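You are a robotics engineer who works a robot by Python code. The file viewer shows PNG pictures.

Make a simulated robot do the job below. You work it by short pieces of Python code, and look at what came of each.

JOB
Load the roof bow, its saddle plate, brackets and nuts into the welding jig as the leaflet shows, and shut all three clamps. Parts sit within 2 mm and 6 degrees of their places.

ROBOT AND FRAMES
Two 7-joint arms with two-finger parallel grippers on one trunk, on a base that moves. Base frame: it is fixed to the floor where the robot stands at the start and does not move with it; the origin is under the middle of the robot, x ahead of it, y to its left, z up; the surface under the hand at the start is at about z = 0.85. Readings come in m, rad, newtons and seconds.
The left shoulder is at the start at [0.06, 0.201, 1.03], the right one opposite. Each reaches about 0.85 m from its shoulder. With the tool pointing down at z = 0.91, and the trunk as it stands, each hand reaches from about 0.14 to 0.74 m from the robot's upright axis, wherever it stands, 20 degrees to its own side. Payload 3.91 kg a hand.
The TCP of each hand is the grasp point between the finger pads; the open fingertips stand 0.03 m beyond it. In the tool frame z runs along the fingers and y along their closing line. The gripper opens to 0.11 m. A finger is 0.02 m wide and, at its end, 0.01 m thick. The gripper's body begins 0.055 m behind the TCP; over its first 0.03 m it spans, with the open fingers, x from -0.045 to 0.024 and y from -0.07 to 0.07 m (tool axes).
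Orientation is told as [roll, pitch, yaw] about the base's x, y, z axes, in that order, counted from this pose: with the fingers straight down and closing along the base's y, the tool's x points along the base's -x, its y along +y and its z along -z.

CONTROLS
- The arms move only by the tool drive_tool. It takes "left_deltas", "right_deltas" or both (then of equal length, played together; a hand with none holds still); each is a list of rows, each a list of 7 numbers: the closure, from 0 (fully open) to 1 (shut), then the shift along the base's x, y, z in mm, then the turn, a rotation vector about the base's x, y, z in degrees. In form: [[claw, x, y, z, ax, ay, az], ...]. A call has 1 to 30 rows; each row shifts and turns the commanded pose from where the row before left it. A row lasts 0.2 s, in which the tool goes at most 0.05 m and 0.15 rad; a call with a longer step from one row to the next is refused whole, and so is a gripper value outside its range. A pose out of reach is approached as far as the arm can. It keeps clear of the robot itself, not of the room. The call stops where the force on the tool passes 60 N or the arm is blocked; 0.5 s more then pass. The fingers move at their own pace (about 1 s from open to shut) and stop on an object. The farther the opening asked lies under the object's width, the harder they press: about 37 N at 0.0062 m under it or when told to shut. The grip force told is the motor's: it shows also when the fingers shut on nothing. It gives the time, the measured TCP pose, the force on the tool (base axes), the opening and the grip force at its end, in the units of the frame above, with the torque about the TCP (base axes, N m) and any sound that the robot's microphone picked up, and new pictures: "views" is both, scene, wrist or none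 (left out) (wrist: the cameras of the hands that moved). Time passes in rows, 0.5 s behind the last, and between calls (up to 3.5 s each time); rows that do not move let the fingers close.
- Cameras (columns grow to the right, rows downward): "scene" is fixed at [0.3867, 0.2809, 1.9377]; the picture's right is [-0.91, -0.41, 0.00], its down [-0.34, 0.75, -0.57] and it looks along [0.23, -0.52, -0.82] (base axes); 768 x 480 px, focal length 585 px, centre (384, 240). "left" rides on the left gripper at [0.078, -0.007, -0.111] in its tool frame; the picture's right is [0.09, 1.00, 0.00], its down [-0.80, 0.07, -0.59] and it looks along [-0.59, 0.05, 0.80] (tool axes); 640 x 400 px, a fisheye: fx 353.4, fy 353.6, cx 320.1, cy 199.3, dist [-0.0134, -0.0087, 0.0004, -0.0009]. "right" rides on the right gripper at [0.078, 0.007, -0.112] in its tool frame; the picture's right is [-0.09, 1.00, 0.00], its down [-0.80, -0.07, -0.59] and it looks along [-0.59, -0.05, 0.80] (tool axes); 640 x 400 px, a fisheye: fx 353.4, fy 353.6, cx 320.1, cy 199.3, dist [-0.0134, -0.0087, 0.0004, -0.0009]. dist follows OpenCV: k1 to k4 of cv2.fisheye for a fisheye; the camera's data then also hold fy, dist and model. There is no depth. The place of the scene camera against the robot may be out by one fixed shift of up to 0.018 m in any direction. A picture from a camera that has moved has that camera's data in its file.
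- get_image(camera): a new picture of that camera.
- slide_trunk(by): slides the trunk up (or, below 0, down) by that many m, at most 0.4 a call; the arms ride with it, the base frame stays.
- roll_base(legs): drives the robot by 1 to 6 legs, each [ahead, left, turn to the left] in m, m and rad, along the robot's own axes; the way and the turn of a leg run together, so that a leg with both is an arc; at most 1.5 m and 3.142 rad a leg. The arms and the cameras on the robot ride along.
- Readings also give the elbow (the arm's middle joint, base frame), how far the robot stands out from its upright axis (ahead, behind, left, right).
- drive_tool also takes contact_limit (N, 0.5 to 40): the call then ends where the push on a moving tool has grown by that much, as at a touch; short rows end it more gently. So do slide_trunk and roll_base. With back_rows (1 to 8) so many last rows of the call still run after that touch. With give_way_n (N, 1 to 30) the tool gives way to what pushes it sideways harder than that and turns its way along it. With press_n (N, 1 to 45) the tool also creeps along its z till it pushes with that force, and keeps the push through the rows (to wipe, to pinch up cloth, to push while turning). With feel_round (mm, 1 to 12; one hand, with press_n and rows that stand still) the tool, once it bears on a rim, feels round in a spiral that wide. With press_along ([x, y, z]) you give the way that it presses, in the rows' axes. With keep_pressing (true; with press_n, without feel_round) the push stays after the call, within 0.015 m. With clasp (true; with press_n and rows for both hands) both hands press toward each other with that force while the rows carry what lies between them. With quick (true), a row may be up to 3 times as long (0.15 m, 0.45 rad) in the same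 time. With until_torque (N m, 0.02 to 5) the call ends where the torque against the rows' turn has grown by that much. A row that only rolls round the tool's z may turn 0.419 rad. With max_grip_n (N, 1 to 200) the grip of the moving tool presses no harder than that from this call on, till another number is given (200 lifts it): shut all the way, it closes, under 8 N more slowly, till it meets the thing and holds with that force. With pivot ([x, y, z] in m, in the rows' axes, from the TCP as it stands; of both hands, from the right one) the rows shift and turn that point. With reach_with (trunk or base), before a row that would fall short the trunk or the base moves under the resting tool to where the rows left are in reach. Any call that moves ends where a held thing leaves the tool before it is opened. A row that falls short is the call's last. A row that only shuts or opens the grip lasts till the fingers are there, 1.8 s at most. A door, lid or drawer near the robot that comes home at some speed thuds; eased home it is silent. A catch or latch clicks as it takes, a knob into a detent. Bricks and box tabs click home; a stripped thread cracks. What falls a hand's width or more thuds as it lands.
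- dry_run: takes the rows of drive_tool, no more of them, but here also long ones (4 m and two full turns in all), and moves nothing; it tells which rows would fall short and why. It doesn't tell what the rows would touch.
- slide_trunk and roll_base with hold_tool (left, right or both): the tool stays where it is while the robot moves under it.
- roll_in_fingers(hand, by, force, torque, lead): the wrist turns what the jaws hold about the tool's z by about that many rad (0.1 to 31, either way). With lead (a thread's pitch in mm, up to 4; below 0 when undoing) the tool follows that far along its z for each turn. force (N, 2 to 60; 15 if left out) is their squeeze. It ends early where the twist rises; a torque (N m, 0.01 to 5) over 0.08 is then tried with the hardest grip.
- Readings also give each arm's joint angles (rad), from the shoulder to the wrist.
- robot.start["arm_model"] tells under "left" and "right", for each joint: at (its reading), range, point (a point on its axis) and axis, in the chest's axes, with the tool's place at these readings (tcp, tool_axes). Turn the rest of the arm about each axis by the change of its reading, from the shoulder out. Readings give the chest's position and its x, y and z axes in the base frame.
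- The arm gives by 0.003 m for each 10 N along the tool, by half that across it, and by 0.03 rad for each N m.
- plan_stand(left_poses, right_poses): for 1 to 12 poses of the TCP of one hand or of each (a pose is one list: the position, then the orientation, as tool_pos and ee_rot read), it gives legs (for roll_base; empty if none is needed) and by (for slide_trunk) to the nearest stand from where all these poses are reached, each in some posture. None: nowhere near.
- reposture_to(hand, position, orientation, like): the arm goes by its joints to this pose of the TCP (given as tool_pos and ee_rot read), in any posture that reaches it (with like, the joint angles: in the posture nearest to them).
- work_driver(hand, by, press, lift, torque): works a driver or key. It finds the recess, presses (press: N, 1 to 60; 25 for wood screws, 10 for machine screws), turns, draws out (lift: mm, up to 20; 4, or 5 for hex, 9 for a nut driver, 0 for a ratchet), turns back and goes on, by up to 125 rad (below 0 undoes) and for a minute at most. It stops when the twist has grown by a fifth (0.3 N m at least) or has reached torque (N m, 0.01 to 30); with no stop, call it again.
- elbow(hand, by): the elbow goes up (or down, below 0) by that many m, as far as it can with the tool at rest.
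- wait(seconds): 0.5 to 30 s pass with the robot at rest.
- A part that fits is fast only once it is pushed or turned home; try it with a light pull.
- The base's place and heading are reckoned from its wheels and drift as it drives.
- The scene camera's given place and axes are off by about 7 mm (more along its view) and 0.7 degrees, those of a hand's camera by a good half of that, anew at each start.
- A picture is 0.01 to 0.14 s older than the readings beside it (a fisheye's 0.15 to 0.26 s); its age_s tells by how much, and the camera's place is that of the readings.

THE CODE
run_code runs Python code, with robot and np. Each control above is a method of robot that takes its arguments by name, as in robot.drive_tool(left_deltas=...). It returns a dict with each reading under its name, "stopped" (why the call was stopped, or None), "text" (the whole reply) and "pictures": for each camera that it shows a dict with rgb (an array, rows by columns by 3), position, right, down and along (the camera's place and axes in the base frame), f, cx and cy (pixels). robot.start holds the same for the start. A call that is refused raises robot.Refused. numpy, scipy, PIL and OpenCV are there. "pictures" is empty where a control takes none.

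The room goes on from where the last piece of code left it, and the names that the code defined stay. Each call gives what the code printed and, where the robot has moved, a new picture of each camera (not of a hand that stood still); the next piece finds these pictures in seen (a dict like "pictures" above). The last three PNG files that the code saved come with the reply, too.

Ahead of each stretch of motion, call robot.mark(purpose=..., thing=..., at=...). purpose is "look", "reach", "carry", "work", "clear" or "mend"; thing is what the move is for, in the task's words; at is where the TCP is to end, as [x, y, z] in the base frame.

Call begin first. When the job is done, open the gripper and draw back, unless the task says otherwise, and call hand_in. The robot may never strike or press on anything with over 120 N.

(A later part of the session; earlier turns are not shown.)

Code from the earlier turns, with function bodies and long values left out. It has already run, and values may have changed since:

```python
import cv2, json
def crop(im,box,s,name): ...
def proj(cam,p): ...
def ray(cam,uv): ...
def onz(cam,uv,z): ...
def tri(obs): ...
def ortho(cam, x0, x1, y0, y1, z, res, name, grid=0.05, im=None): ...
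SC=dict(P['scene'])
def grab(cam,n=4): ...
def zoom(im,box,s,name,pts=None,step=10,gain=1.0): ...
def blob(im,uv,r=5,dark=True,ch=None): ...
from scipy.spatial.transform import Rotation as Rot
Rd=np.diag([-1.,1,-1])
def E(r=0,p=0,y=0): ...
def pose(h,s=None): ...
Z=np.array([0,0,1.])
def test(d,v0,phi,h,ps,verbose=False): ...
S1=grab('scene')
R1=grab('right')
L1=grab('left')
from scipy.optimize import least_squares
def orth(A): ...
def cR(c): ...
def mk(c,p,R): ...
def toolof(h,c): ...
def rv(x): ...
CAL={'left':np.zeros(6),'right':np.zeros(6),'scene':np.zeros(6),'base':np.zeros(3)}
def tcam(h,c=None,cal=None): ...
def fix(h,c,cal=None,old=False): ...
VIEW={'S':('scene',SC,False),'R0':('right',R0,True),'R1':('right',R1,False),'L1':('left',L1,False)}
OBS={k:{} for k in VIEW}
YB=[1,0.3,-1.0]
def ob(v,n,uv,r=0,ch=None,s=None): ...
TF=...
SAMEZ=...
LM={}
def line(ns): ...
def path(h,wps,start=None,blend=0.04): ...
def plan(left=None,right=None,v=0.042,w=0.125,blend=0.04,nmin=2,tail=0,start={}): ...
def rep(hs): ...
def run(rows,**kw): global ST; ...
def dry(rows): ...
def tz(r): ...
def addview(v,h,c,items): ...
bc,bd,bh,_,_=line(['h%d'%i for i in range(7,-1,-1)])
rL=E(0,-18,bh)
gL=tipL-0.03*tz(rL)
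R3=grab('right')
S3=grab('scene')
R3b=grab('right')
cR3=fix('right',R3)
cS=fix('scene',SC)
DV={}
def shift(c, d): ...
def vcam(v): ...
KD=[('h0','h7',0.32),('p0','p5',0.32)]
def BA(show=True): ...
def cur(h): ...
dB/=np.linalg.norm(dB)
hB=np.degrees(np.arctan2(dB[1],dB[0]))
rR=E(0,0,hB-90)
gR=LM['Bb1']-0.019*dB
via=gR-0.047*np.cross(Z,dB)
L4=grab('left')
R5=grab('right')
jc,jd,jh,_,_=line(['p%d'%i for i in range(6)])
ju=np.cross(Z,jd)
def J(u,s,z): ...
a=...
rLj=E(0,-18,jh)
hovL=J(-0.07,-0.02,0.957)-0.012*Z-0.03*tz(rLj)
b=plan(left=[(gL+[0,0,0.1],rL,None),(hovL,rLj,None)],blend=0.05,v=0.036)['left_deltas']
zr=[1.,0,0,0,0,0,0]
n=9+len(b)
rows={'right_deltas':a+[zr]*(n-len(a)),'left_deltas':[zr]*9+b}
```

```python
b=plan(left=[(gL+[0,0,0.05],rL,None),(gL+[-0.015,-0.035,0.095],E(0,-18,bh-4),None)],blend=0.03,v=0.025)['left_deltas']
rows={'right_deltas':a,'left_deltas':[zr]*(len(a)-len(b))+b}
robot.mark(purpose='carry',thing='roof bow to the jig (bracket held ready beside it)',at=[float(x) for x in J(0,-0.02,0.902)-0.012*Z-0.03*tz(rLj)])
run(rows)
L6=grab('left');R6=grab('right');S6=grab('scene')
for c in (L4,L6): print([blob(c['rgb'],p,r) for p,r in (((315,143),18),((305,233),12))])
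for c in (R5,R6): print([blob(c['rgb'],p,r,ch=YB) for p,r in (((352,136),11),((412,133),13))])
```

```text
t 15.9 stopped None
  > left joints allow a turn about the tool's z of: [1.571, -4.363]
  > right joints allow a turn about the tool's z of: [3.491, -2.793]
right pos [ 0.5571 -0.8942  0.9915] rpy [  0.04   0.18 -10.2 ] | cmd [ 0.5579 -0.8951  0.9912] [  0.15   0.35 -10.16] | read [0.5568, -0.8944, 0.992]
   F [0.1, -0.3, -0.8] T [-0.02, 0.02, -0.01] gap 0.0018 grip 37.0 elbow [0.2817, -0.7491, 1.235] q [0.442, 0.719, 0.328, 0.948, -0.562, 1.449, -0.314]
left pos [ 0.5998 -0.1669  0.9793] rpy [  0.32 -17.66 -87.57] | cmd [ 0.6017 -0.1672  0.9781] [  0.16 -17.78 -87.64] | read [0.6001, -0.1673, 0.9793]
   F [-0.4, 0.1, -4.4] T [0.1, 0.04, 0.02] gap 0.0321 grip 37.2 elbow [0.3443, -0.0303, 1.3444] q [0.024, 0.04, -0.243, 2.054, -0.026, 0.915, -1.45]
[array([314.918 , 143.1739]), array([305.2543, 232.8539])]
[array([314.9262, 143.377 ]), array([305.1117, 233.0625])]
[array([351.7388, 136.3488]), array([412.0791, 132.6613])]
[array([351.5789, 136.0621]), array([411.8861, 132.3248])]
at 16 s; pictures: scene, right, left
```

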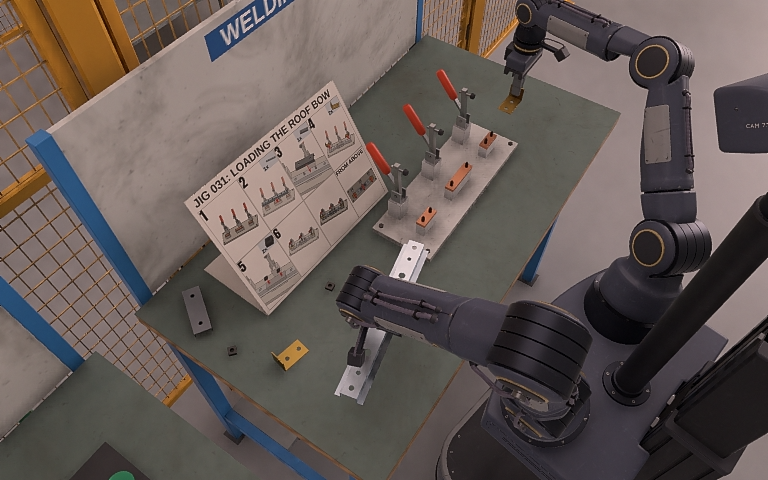

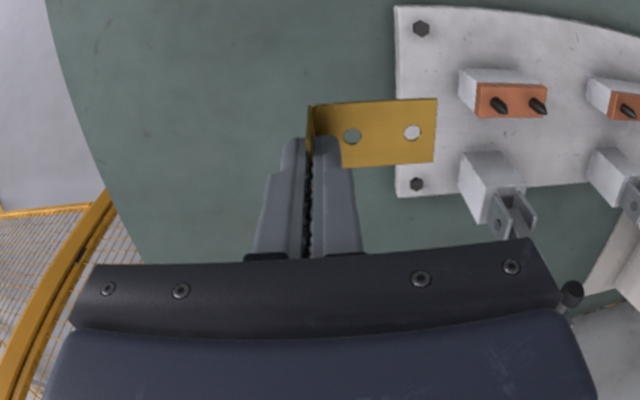

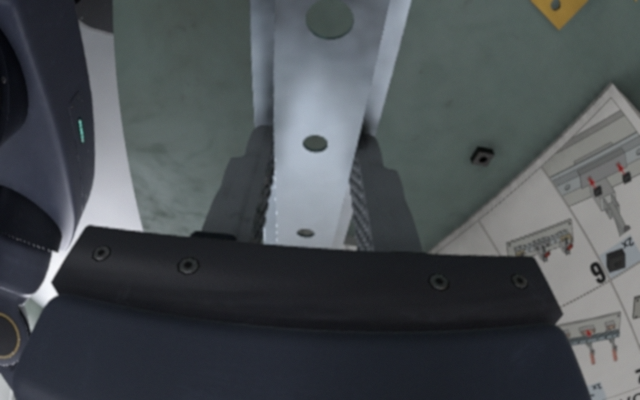

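```python
run(plan(left=[(hovL,rLj,None)],v=0.036))
L7=grab('left');R7=grab('right');S7=grab('scene')
zoom(R7['rgb'],(400,0,640,240),5,'a.png')
zoom(L7['rgb'],(230,0,560,260),4,'b.png')
zoom(S7['rgb'],(400,70,560,260),6,'c.png',gain=1.3)
```

```text
t 19.6 stopped None
  > left joints allow a turn about the tool's z of: [2.793, -4.363]
left pos [ 0.5401 -0.5862  0.9731] rpy [ -0.19 -18.02 -99.79] | cmd [ 0.5416 -0.5863  0.9723] [ -0.17 -18.12 -99.96] | read [0.5402, -0.5866, 0.973]
   F [-0.1, 0.7, -4.8] T [0.14, -0.02, 0.0] gap 0.0321 grip 36.9 elbow [0.4508, -0.2542, 1.3006] q [-0.661, 0.805, 0.038, 1.454, -0.12, 0.869, -0.637]
at 20 s; pictures: scene, left, a.png, b.png, c.png
```

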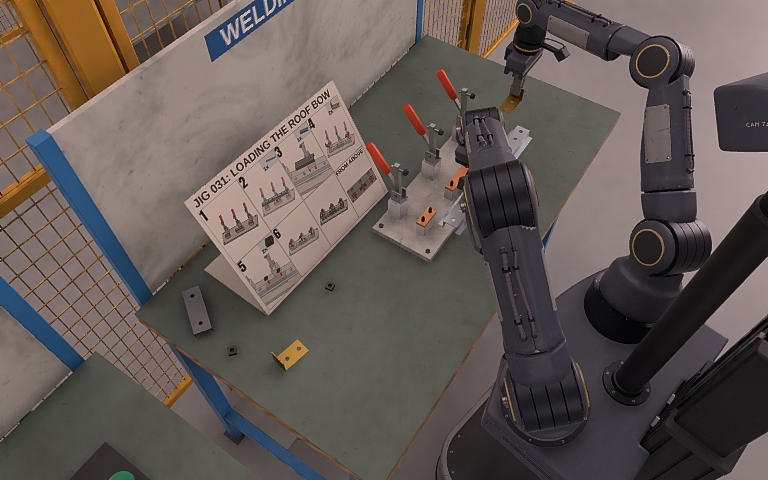

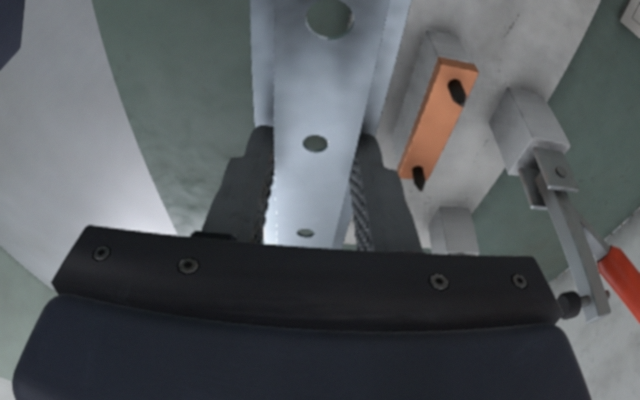

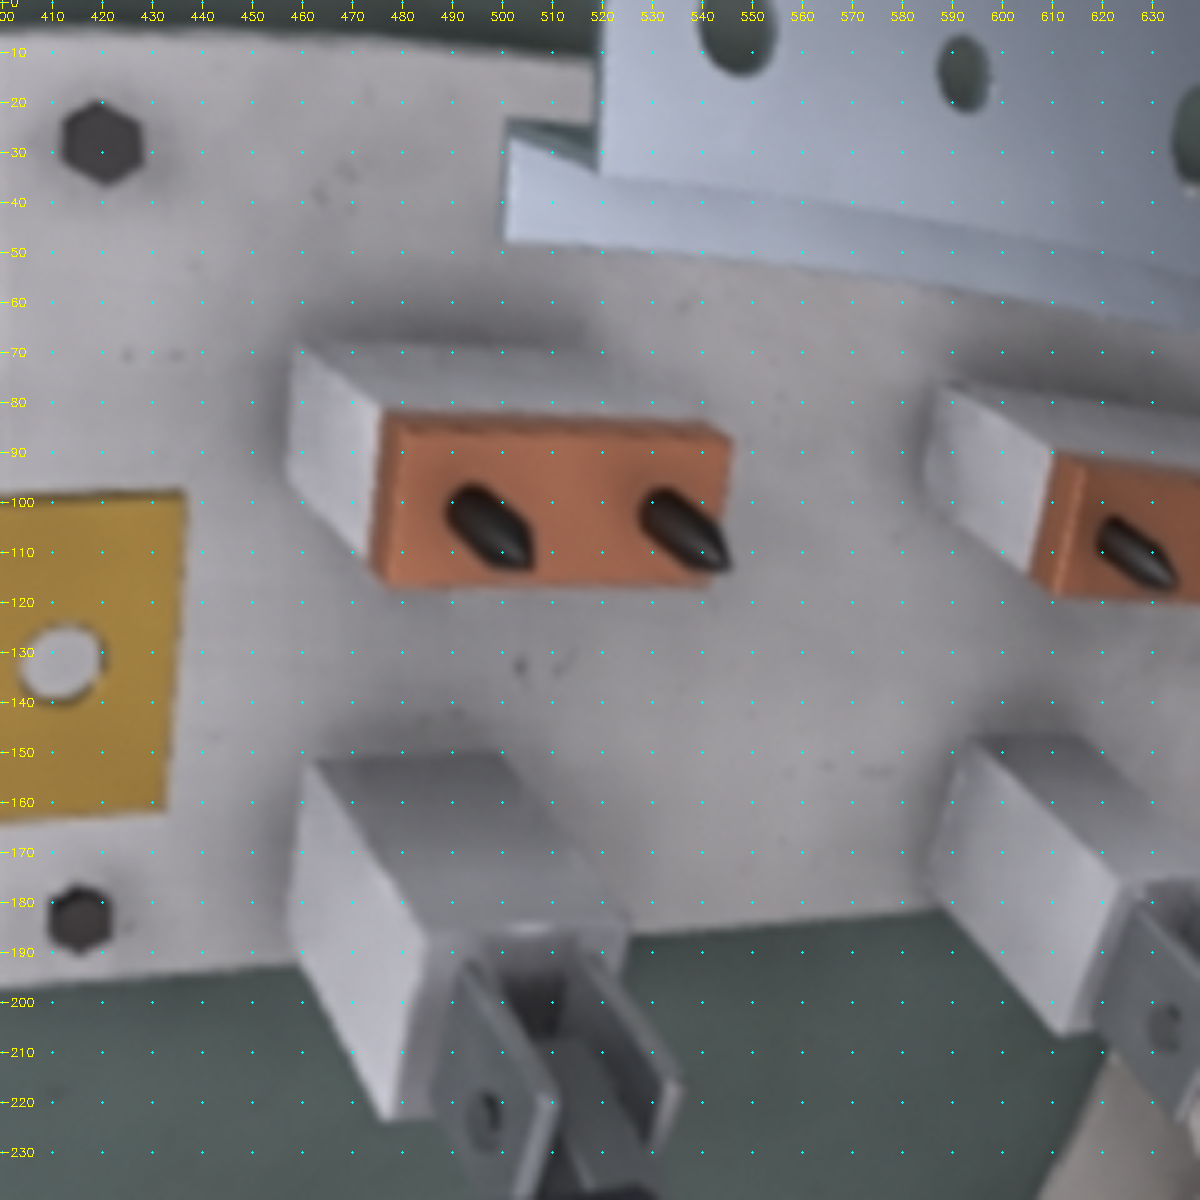

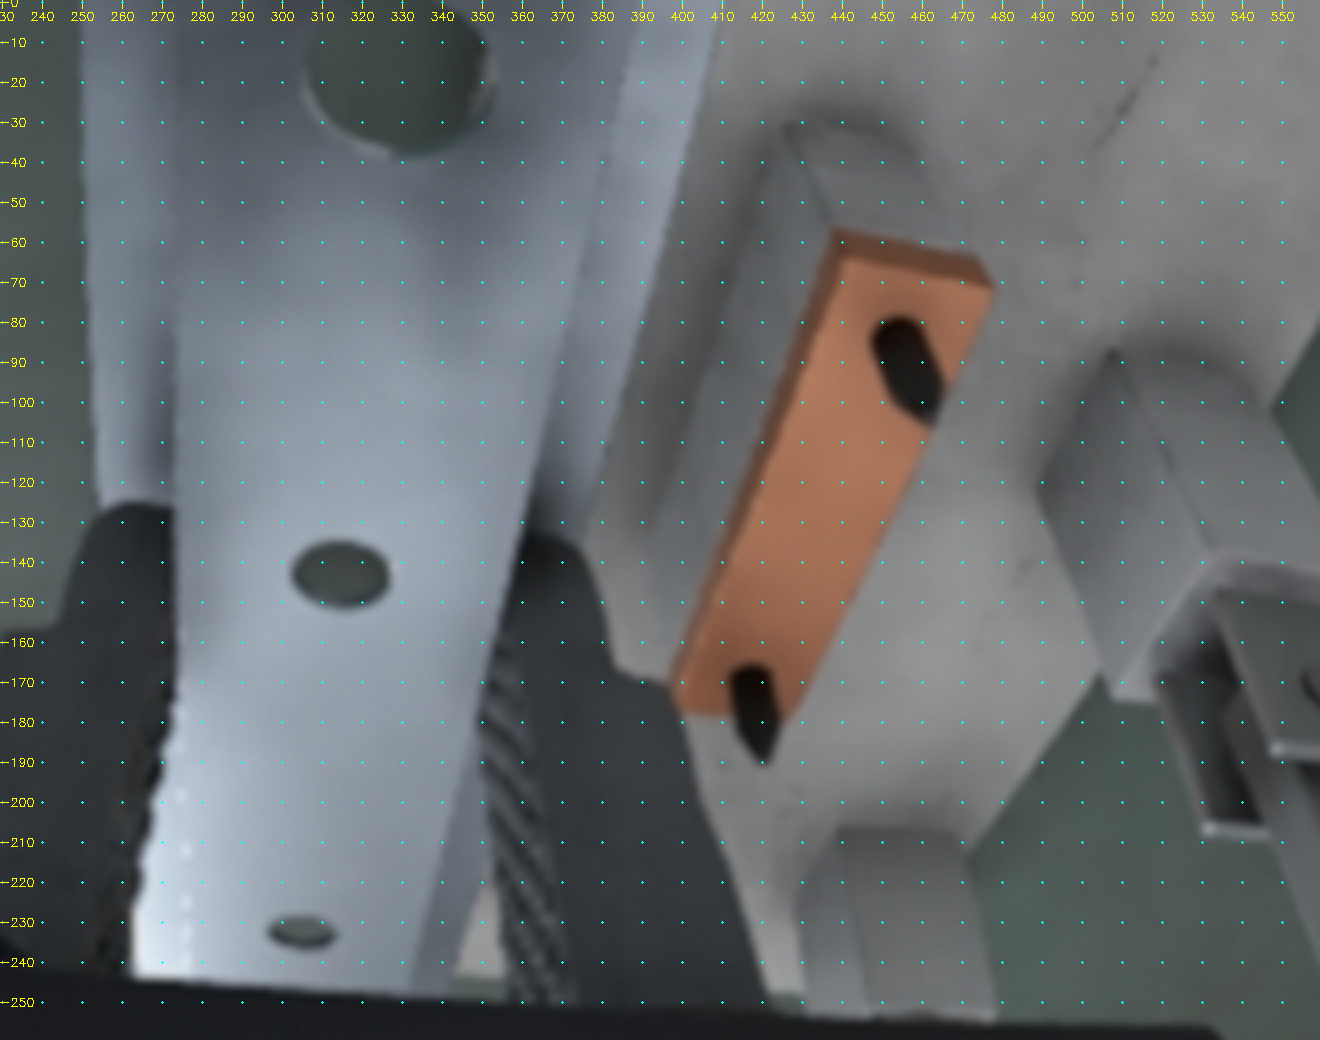

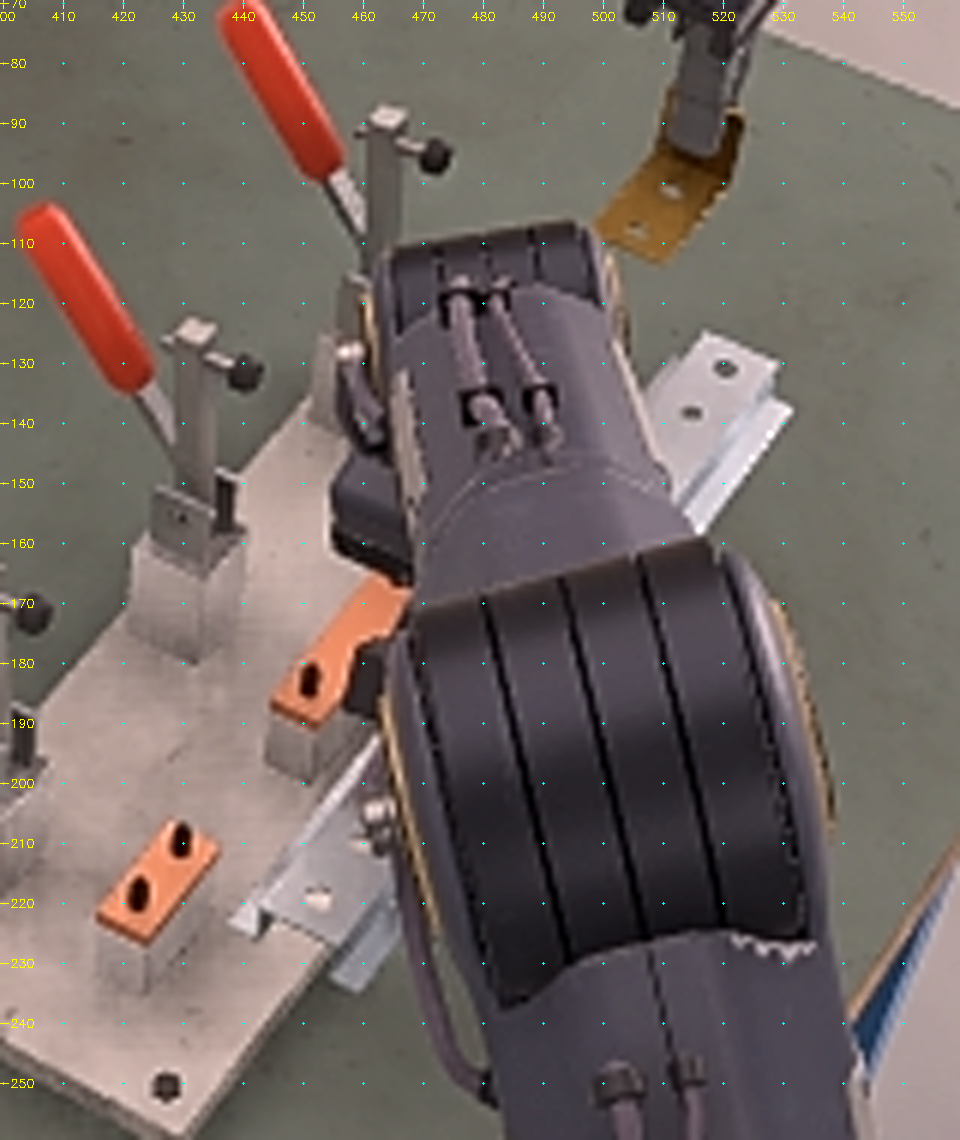

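```python
def region(im,uv,thr,R=25,dark=True,ch=None):
    g=im.astype(float).mean(2) if ch is None else im.astype(float)@np.array(ch)
    u,v=int(round(uv[0])),int(round(uv[1]));x0,y0=max(0,u-R),max(0,v-R)
    w=cv2.resize(g[y0:v+R+1,x0:u+R+1],None,fx=4,fy=4,interpolation=cv2.INTER_CUBIC)
    m=((w<thr) if dark else (w>thr)).astype(np.uint8)
    cs,_=cv2.findContours(m,cv2.RETR_LIST,cv2.CHAIN_APPROX_NONE)
    q=((uv[0]-x0+0.5)*4-0.5,(uv[1]-y0+0.5)*4-0.5)
    cs=[c for c in cs if cv2.pointPolygonTest(c,q,False)>0 and cv2.contourArea(c)>200]
    c=min(cs,key=cv2.contourArea);Mo=cv2.moments(c)
    return np.array([(Mo['m10']/Mo['m00']+0.5)/4-0.5+x0,(Mo['m01']/Mo['m00']+0.5)/4-0.5+y0])
addview('R7','right',R7,{'boltFR':13,'boltBR':11})
VIEW['L7']=('left',L7,False);OBS['L7']={}
for v,n,p in [('L7','p2',(456.6,91.3)),('L7','p3',(418.3,177.2)),('R7','p5',(497.6,104.8)),('R7','p4',(536.3,105.3)),('R7','p3',(626.5,110))]:
    q=region(VIEW[v][1]['rgb'],p,88,ch=[1,0,0]);print(v,n,q,proj(vcam(v),LM[n]));ob(v,n,q,s=0.4)
ob('R7','piv2',(496.5,223.7),s=1);ob('R7','piv1',(632.8,205),s=1);ob('L7','piv1',(560.5,172),s=1);ob('L7','pad1',(569.5,304),s=1.5);ob('R7','pad2',(571.5,293.5),s=1.5);ob('S','pad2',(472,95.7))
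for v,n,p in [('R3','p0',(607.5,253)),('R3','p1',(585.5,289.5))]:
    q=region(VIEW[v][1]['rgb'],p,80,ch=[1,0,0]);print(v,n,q,proj(vcam(v),LM[n]));ob(v,n,p,s=0.7)
BA(['p'])
jc,jd,jh,_,_=line(['p%d'%i for i in range(6)]);ju=np.cross(Z,jd);print(line(['p%d'%i for i in range(6)]))
HS=[0.16,0.13,0.088,0.035,-0.035,-0.088,-0.13,-0.16]
def rigid(obs,p0,r0,sr=(0.01,0.01,0.02),sp=(0.01,0.01,0.01)):
    def f(x):
        Rm=(r0*Rot.from_rotvec(x[3:])).as_matrix()
        return np.concatenate([(proj(c,p0+x[:3]+Rm@np.array(q,float))-uv)/s for c,q,uv,s in obs]+[x[3:]/sr,x[:3]/sp])
    s=least_squares(f,np.zeros(6),x_scale=0.001)
    r=r0*Rot.from_rotvec(s.x[3:]);p=p0+s.x[:3]
    print('res',np.round(s.fun[:-6].reshape(-1,2)*np.array([o[3] for o in obs])[:,None],1).tolist())
    print('pose',p,'u,s mm',np.round([(p-jc)@ju*1000,(p-jc)@jd*1000],2),'rpy',np.round(r.as_euler('xyz',degrees=True),2),'sd',np.round(np.sqrt(np.diag(np.linalg.inv(s.jac.T@s.jac)))*1000,1))
    return p,r
cS=fix('scene',SC);cL=vcam('L7');cRr=vcam('R7')
hz=-0.0005
h4=blob(L7['rgb'],(315,143),18);h3=blob(L7['rgb'],(305,233),12);print(h4,h3)
o=[(cL,(HS[4],0,hz),h4,0.3),(cL,(HS[3],0,hz),h3,0.3),(cL,(HS[5],0,hz),(329.2,18.5),1.0),
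(cRr,(HS[1],0,hz),blob(R7['rgb'],(592,14.5),12),0.3),(cRr,(HS[0],0,hz),(547,5.6),0.6),(cRr,(0.175,0.016,0),(519.5,34.5),0.7),
(cS,(HS[0],0,hz),blob(S7['rgb'],(520.3,131),4),0.25),(cS,(HS[1],0,hz),blob(S7['rgb'],(514.8,138.3),4),0.25),(cS,(HS[7],0,hz),(452.7,219.1),0.3)]
pb,rb=rigid(o,J(-0.07,0,0.957),E(y=jh))
print(cur('left')[0],jh)
```

```text
boltFR [415.7  25.9] [4.3 2.3]
boltBR [413.8 181.4] [1.9 1.9]
L7 p2 [456.8174  91.4534] [454.0081  93.7737]
L7 p3 [418.2944 176.9956] [416.6435 177.5867]
R7 p5 [497.6597 105.1682] [494.8394 103.7489]
R7 p4 [536.3127 105.7117] [533.675 104.027]
R7 p3 [626.4685 110.4354] [624.9685 108.5086]
R3 p0 [614.0806 261.7713] [608.1724 253.5442]
R3 p1 [595.901  297.1311] [585.1754 290.0335]
S rms 0.40 [0.] [('piv1', [-1.6, -0.8]), ('piv2', [-0.2, -2.5])]
R0 rms 0.45 [-0.   0.   0.2  0.6  0.1 -0. ] [('boltBR', [0.6, 0.9]), ('piv1', [0.5, -1.5]), ('piv2', [-0.5, -0.9])]
R1 rms 0.14 [-0.1  0.6 -0.1 -0.6 -0.   0.3] []
L1 rms 0.26 [-1.   0.3  0.8  0.5  0.1 -0.7] [('piv1', [1.3, 0.7])]
L2 rms 0.07 [ 0.6  0.3 -1.1  0.2  0.   0.1] []
R2 rms 0.16 [ 1.2 -0.5 -0.4 -0.1  0.2 -0.2] []
L3 rms 0.06 [-0.7 -0.2  0.8 -0.5  0.3  0.4] []
R3 rms 0.20 [ 1.2  1.4  0.5  0.1 -0.8  0.9] []
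S3 rms 0.06 [0.] []
R7 rms 0.40 [-0.3 -0.6 -0.4 -0.8  0.4  0.9] [('piv2', [1.2, 0.7])]
L7 rms 1.45 [-0.5 -1.  -0.3  0.2  0.2 -0.9] [('piv1', [-4.0, 0.1])]
TF rms 0.19 [-0.0004 -0.0003]
left [-4.4  3.6  4.4  4.4  0.6 -6.2] +- [0.3 0.4 0.9 2.  2.  1.5]
right [-1.5  2.8  4.  -3.4  0.5  1.7] +- [0.4 0.3 0.9 1.6 2.4 1.5]
scene [ 5.5  3.8 -5.6 -8.5  1.8  0.6] +- [3.8 2.5 3.6 2.8 3.5 1.3]
p0 [ 0.6315 -0.4684  0.9088] [0.5 0.5 1. ]
p1 [ 0.6263 -0.4981  0.9089] [0.5 0.6 1. ]
p2 [ 0.61   -0.5916  0.9088] [0.5 0.5 1. ]
p3 [ 0.5979 -0.6606  0.9089] [0.5 0.6 1. ]
p4 [ 0.5818 -0.7539  0.9089] [0.5 0.6 1. ]
p5 [ 0.5766 -0.7836  0.9089] [0.6 0.5 1. ]
pad0 [ 0.688  -0.4933  1.0103] [1.5 1.9 1.2]
pad1 [ 0.6628 -0.6353  1.0102] [1.  1.6 1.2]
pad2 [ 0.6384 -0.7782  1.0103] [1.3 1.1 1.2]
piv0 [ 0.7071 -0.491   0.9239] [1.5 1.9 1.2]
piv1 [ 0.6868 -0.6379  0.924 ] [0.9 1.  1.2]
piv2 [ 0.6614 -0.7885  0.9239] [1.  1.1 1.2]
(array([ 0.604 , -0.626 ,  0.9089]), array([-0.1716, -0.9852,  0.0002]), np.float64(-99.88004149792756), array([-0.16  , -0.1299, -0.0349,  0.0351,  0.1298,  0.1599]), array([ 0.    ,  0.    , -0.    , -0.0001,  0.0001,  0.    ]))
[314.9653 143.2633] [305.3616 233.1014]
res [[0.0, 0.1], [0.4, -0.1], [-0.5, -0.0], [0.2, -0.2], [-0.1, -0.8], [-0.1, 0.5], [0.0, -0.1], [-0.2, -0.1], [0.3, 0.1]]
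pose [ 0.5346 -0.6156  0.956 ] u,s mm [-70.13   1.66] rpy [ -0.     0.44 -99.64] sd [0.1 0.2 0.2 9.7 2.7 0.9]
[ 0.5401 -0.5862  0.9731] -99.88004149792756
at 20 s; pictures: none, as the robot has not moved
```

```python
for v in ('L7','R7'):
    for n in list(OBS[v]):
        if n.startswith('piv'): del OBS[v][n]
BA(['p'])
jc,jd,jh,_,_=line(['p%d'%i for i in range(6)]);jd[2]=0;ju=np.cross(Z,jd);print(jc,jh)
cS=fix('scene',SC);cL=vcam('L7');cRr=vcam('R7')
o=[(c,)+x[1:] for c,x in zip([cL]*3+[cRr]*3+[cS]*3,o)]
pb,rb=rigid(o,J(-0.07,0,0.957),E(y=jh))
p,T=toolof('right',R1)
pts=[p+T@np.array([x,y,z]) for x in (-0.045,-0.024,0.024) for y in (0.07,) for z in (-0.055,)]+[p+T@np.array([-0.045,y,-0.055]) for y in (0.05,0.03,0,-0.03)]
zoom(S1['rgb'],(485,50,585,140),9,'a.png',proj(cS,np.array(pts)),gain=2)
p,T=toolof('left',L1)
pts=[p+T@np.array([x,y,z]) for x in (-0.045,-0.024,0.024) for y in (0.07,) for z in (-0.055,)]+[p+T@np.array([-0.045,y,-0.055]) for y in (0.05,0.03,0,-0.03)]
zoom(S1['rgb'],(335,190,435,320),8,'b.png',proj(cS,np.array(pts)),gain=2)
```

```text
S rms 0.13 [0.] []
R0 rms 0.19 [-0.   0.   0.2  0.6 -0.2  0.1] []
R1 rms 0.15 [-0.1  0.6 -0.  -0.4  0.   0.4] []
L1 rms 0.15 [-1.   0.2  0.8  0.2  0.2 -1. ] []
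L2 rms 0.07 [ 0.5  0.2 -1.1  0.3  0.   0. ] []
R2 rms 0.16 [ 1.2 -0.6 -0.5 -0.1  0.2 -0.1] []
L3 rms 0.06 [-0.7 -0.3  0.7 -0.5  0.3  0.3] []
R3 rms 0.19 [ 1.2  1.4  0.5  0.1 -0.8  0.9] []
S3 rms 0.07 [0.] []
R7 rms 0.07 [-0.4 -0.7 -0.5 -0.9  0.7  0.3] []
L7 rms 0.47 [-0.4 -0.7 -0.   0.2 -0.1 -0.4] [('pad1', [-1.1, 0.3])]
TF rms 0.18 [-0.0004 -0.0004]
left [-4.4  3.5  4.3  3.9  0.6 -6.4] +- [0.3 0.4 0.9 2.  2.  1.5]
right [-1.5  2.9  3.9 -2.8  0.8  2.1] +- [0.4 0.3 0.9 1.6 2.5 1.5]
scene [ 6.3  2.8 -4.8 -7.6  2.6  0.5] +- [3.9 2.5 3.6 2.8 3.5 1.3]
p0 [ 0.6315 -0.4685  0.9087] [0.5 0.5 1. ]
p1 [ 0.6263 -0.4982  0.9087] [0.5 0.6 1. ]
p2 [ 0.6102 -0.5916  0.9087] [0.5 0.5 1. ]
p3 [ 0.5981 -0.6607  0.9087] [0.5 0.6 1. ]
p4 [ 0.5819 -0.7541  0.9087] [0.6 0.6 1. ]
p5 [ 0.5766 -0.7837  0.9087] [0.6 0.5 1. ]
pad0 [ 0.6879 -0.4931  1.0104] [1.5 1.9 1.2]
pad1 [ 0.6629 -0.6349  1.0104] [1.1 1.6 1.2]
pad2 [ 0.6383 -0.7784  1.0104] [1.3 1.1 1.2]
piv0 [ 0.7043 -0.4843  0.9324] [1.6 2.2 1.9]
piv1 [ 0.6804 -0.6286  0.9324] [1.3 2.2 1.9]
piv2 [ 0.6549 -0.771   0.9324] [1.6 2.8 1.9]
[ 0.6041 -0.6261  0.9087] -99.87214862578442
res [[0.0, 0.1], [0.4, -0.3], [-0.5, 0.7], [0.2, -0.2], [-0.0, -0.8], [-0.1, 0.5], [-0.0, -0.2], [-0.2, -0.2], [0.3, 0.2]]
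pose [ 0.5346 -0.6157  0.9559] u,s mm [-70.23   1.6 ] rpy [ -0.03   0.44 -99.61] sd [0.1 0.2 0.2 9.7 2.7 0.9]
at 20 s; pictures: a.png, b.png
```

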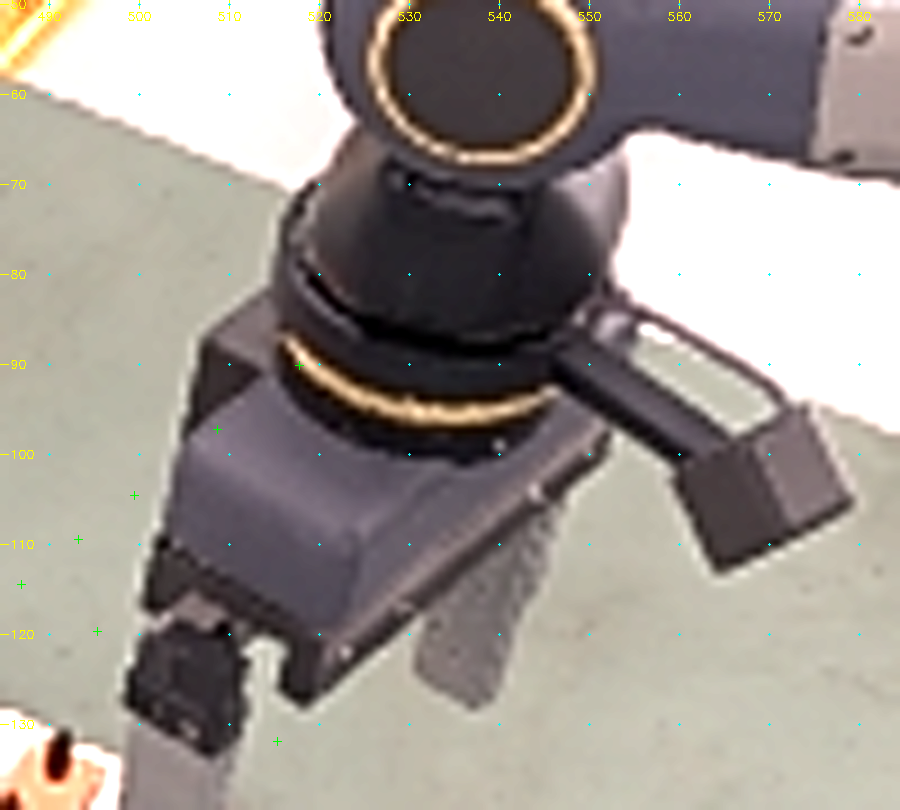

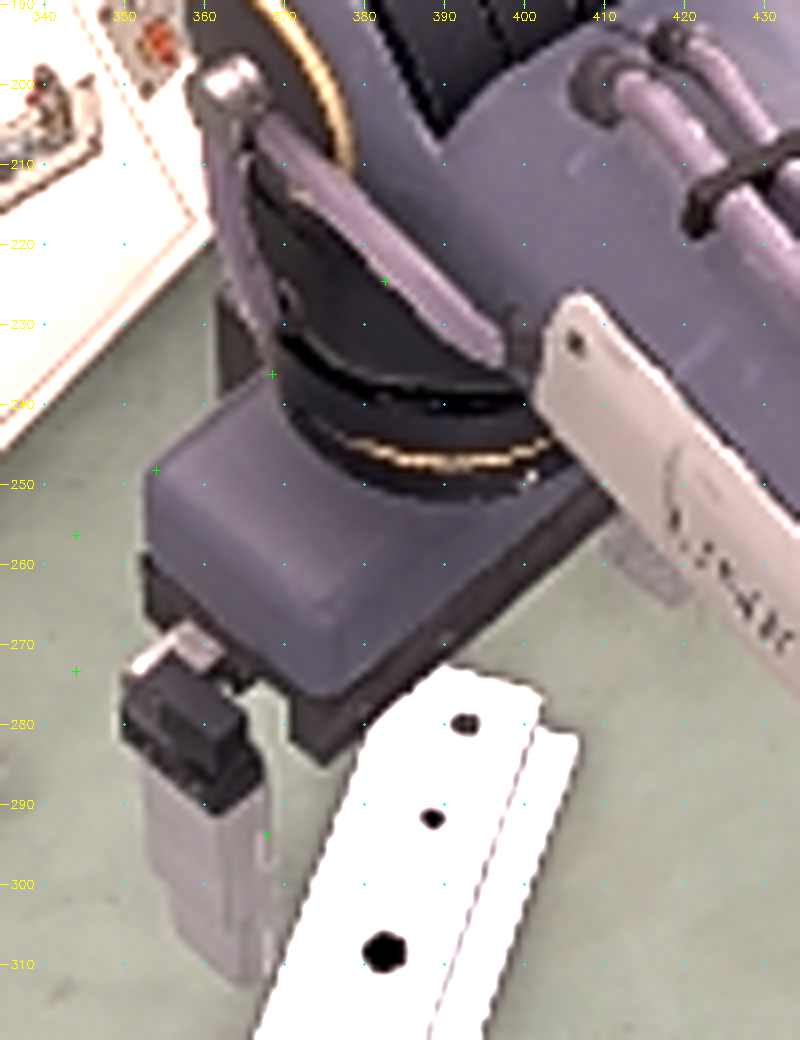

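```python
def hand_for(h,po,ro,pt,rt,st=None):
    p,r=st or cur(h);dR=rt*ro.inv();return pt+dR.apply(p-po),dR*r
rt=E(y=jh)
w1=hand_for('left',pb,rb,J(0,0,0.952),rt);w2=hand_for('left',pb,rb,J(0,0,0.925),rt)
run(plan(left=[(*w1,None),(*w2,None)],v=0.018,blend=0.014))
L8=grab('left');R8=grab('right');S8=grab('scene')
print(R8['position'],R7['position'],blob(R8['rgb'],(420,28),13),OBS['R7']['boltFR'])
zoom(R8['rgb'],(400,0,640,240),5,'a.png',[proj(cRr,J(0,s,0.925)) for s in HS[:4]])
zoom(S8['rgb'],(390,90,530,260),6,'c.png',[proj(cS,J(0,s,0.925)) for s in HS],gain=1.2)
```

```text
t 21.6 stopped None
  > left joints allow a turn about the tool's z of: [2.618, -4.363]
left pos [ 0.6104 -0.5963  0.9428] rpy [ -0.16 -18.56 -99.99] | cmd [ 0.6112 -0.5967  0.9413] [  -0.14  -18.56 -100.24] | read [0.6097, -0.5964, 0.9428]
   F [0.4, 0.1, -4.9] T [0.09, -0.01, -0.04] gap 0.0321 grip 37.1 elbow [0.4915, -0.275, 1.2632] q [-0.536, 0.946, 0.051, 1.26, -0.122, 0.909, -0.768]
[ 0.481  -0.8736  1.1024] [ 0.4809 -0.8736  1.1023] [420.0358  28.307 ] (array([419.99  ,  28.2221]), 0.35)
at 22 s; pictures: scene, left, a.png, c.png
```

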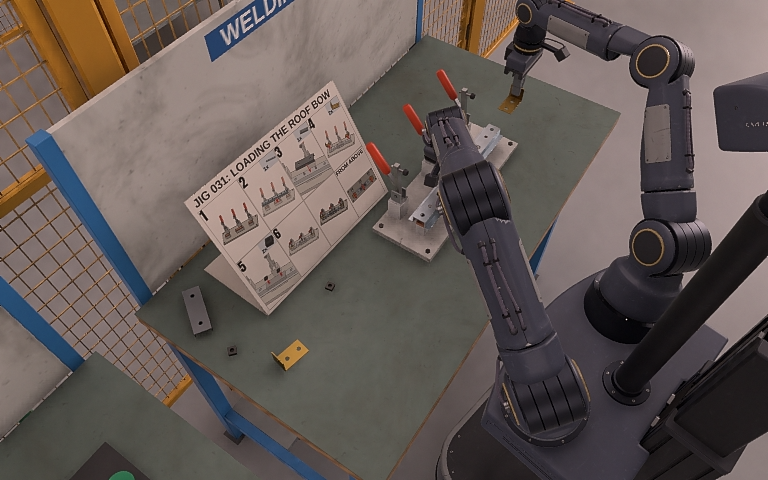

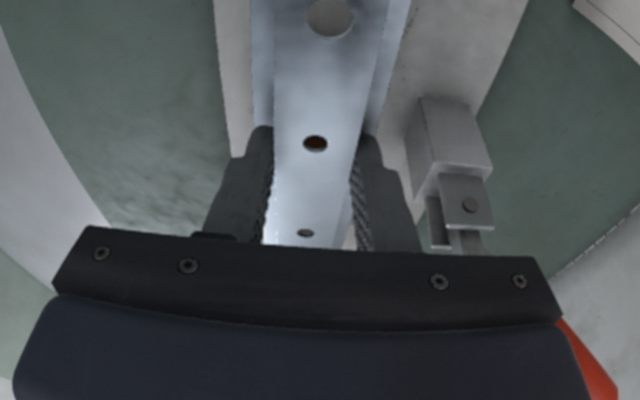

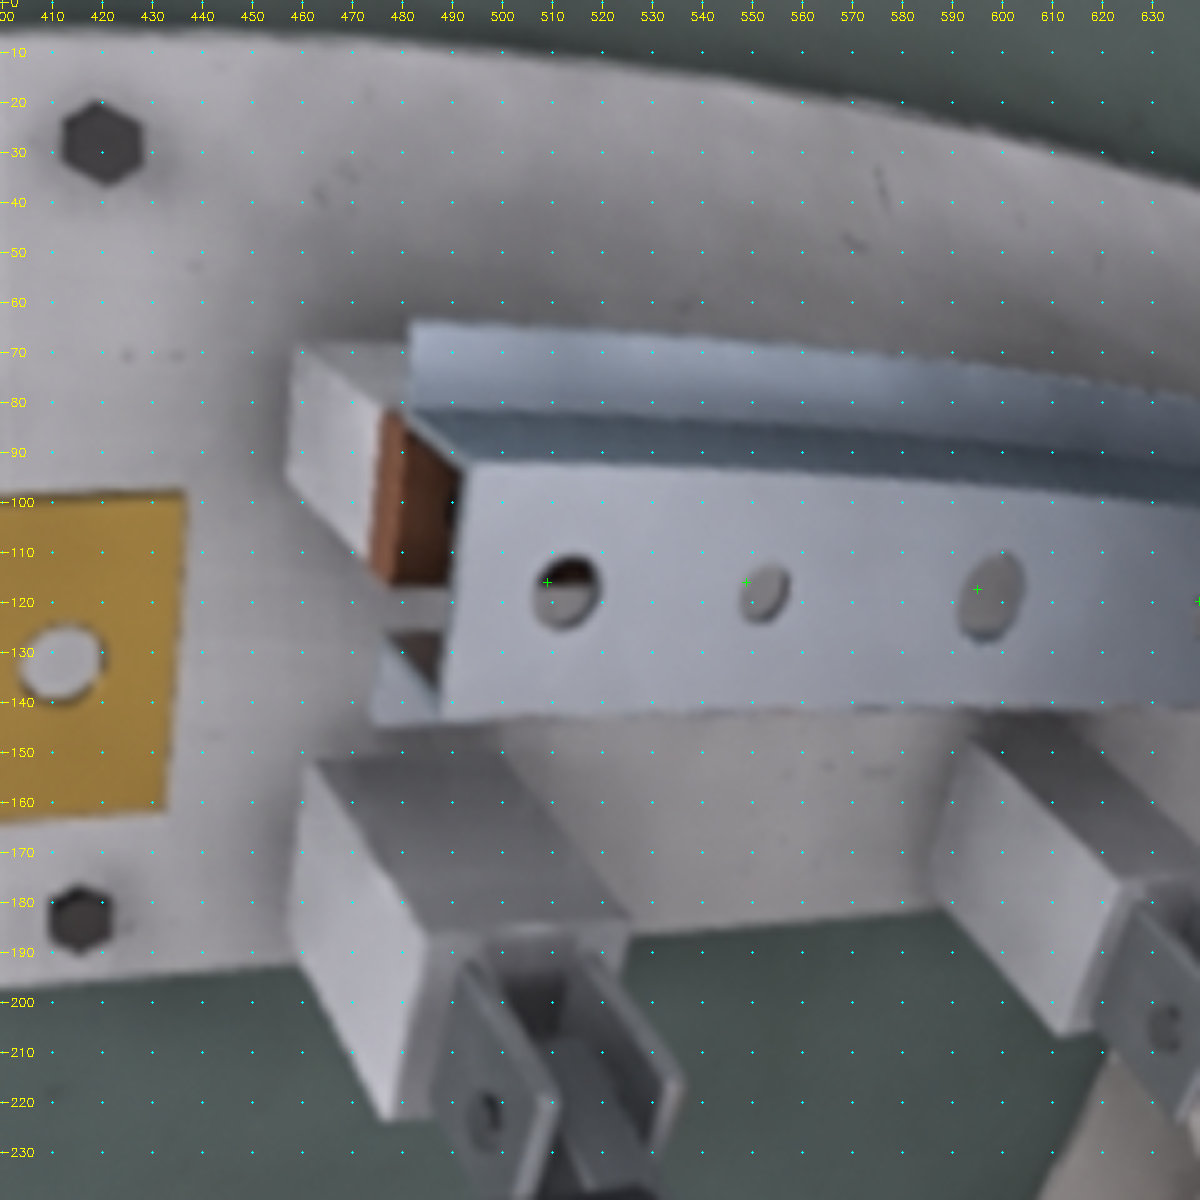

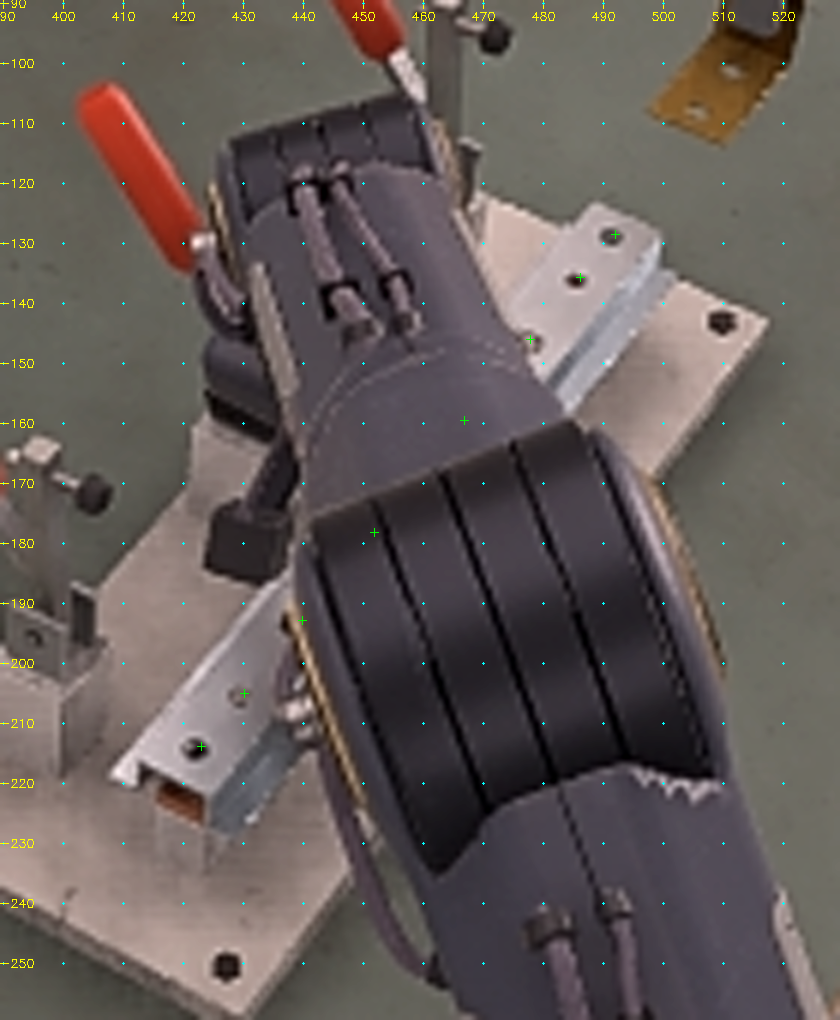

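```python
o=[(cRr,(HS[0],0,0),(512.9,118.1),0.4),(cRr,(HS[1],0,0),(552.5,118.2),0.4),(cRr,(HS[2],0,0),(597.7,118.9),0.5),(cRr,(0.175,0.016,0),(487.6,144),0.7),(cRr,(0.175,-0.016,0),(493.2,91.8),0.7),(cRr,(0.175,-0.027,-0.0185),(481.6,63.6),1.5),
(cS,(HS[0],0,hz),blob(S8['rgb'],(491.3,129),3),0.25),(cS,(HS[1],0,hz),blob(S8['rgb'],(485.3,136.2),3),0.25),(cS,(HS[7],0,hz),blob(S8['rgb'],(422,214.2),4),0.3),(cS,(HS[6],0,hz),(429.3,205.5),0.3)]
pb,rb=rigid(o,J(0,0,0.925),E(y=jh),sr=(0.005,0.003,0.005),sp=(0.003,0.003,0.002))
```

```text
res [[-0.0, -0.1], [-0.3, -0.2], [0.0, 0.2], [-0.0, -0.9], [0.7, 0.4], [0.5, 0.6], [-0.1, -0.1], [-0.1, -0.3], [-0.1, -0.1], [0.2, 0.1]]
pose [ 0.6052 -0.6238  0.9257] u,s mm [ 0.67 -2.49] rpy [  0.07   0.01 -99.74] sd [0.2 0.2 0.3 4.9 2.2 1.7]
at 22 s; pictures: none, as the robot has not moved
```

```python
w1=hand_for('left',pb,rb,J(0,0,0.9235),rt);w2=hand_for('left',pb,rb,J(0,0,0.9015),rt)
run(plan(left=[(*w1,None),(*w2,None)],v=0.003,blend=0.001),contact_limit=9)
L9=grab('left');R9=grab('right');S9=grab('scene')
print(w2[0])
zoom(R9['rgb'],(400,0,640,240),5,'a.png',[proj(cRr,J(0,s,0.902)) for s in HS[:4]])
zoom(S9['rgb'],(390,90,530,260),6,'c.png',[proj(cS,J(0,s,0.902)) for s in HS],gain=1.2)
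```

```text
t 24.5 stopped stopped in row 11 (left hand): the force on the tool changed by as much as was asked; the commanded pose now lies on the row's line, as far along as the tool got
  > left joints allow a turn about the tool's z of: [2.618, -4.363]
  > stopped in row 11 (left hand): the force on the tool changed by as much as was asked; the commanded pose now lies on the row's line, as far along as the tool got
left pos [ 0.6078 -0.5975  0.9223] rpy [  -0.22  -18.57 -100.01] | cmd [ 0.6102 -0.599   0.917 ] [  -0.21  -18.57 -100.34] | read [0.6072, -0.598, 0.9223]
   F [-0.1, 1.9, -3.3] T [0.05, -0.03, 0.02] gap 0.0321 grip 37.3 elbow [0.4964, -0.2812, 1.2574] q [-0.529, 0.976, 0.051, 1.276, -0.126, 0.862, -0.768]
[ 0.6094 -0.5986  0.9186]
at 25 s; pictures: scene, left, a.png, c.png
```

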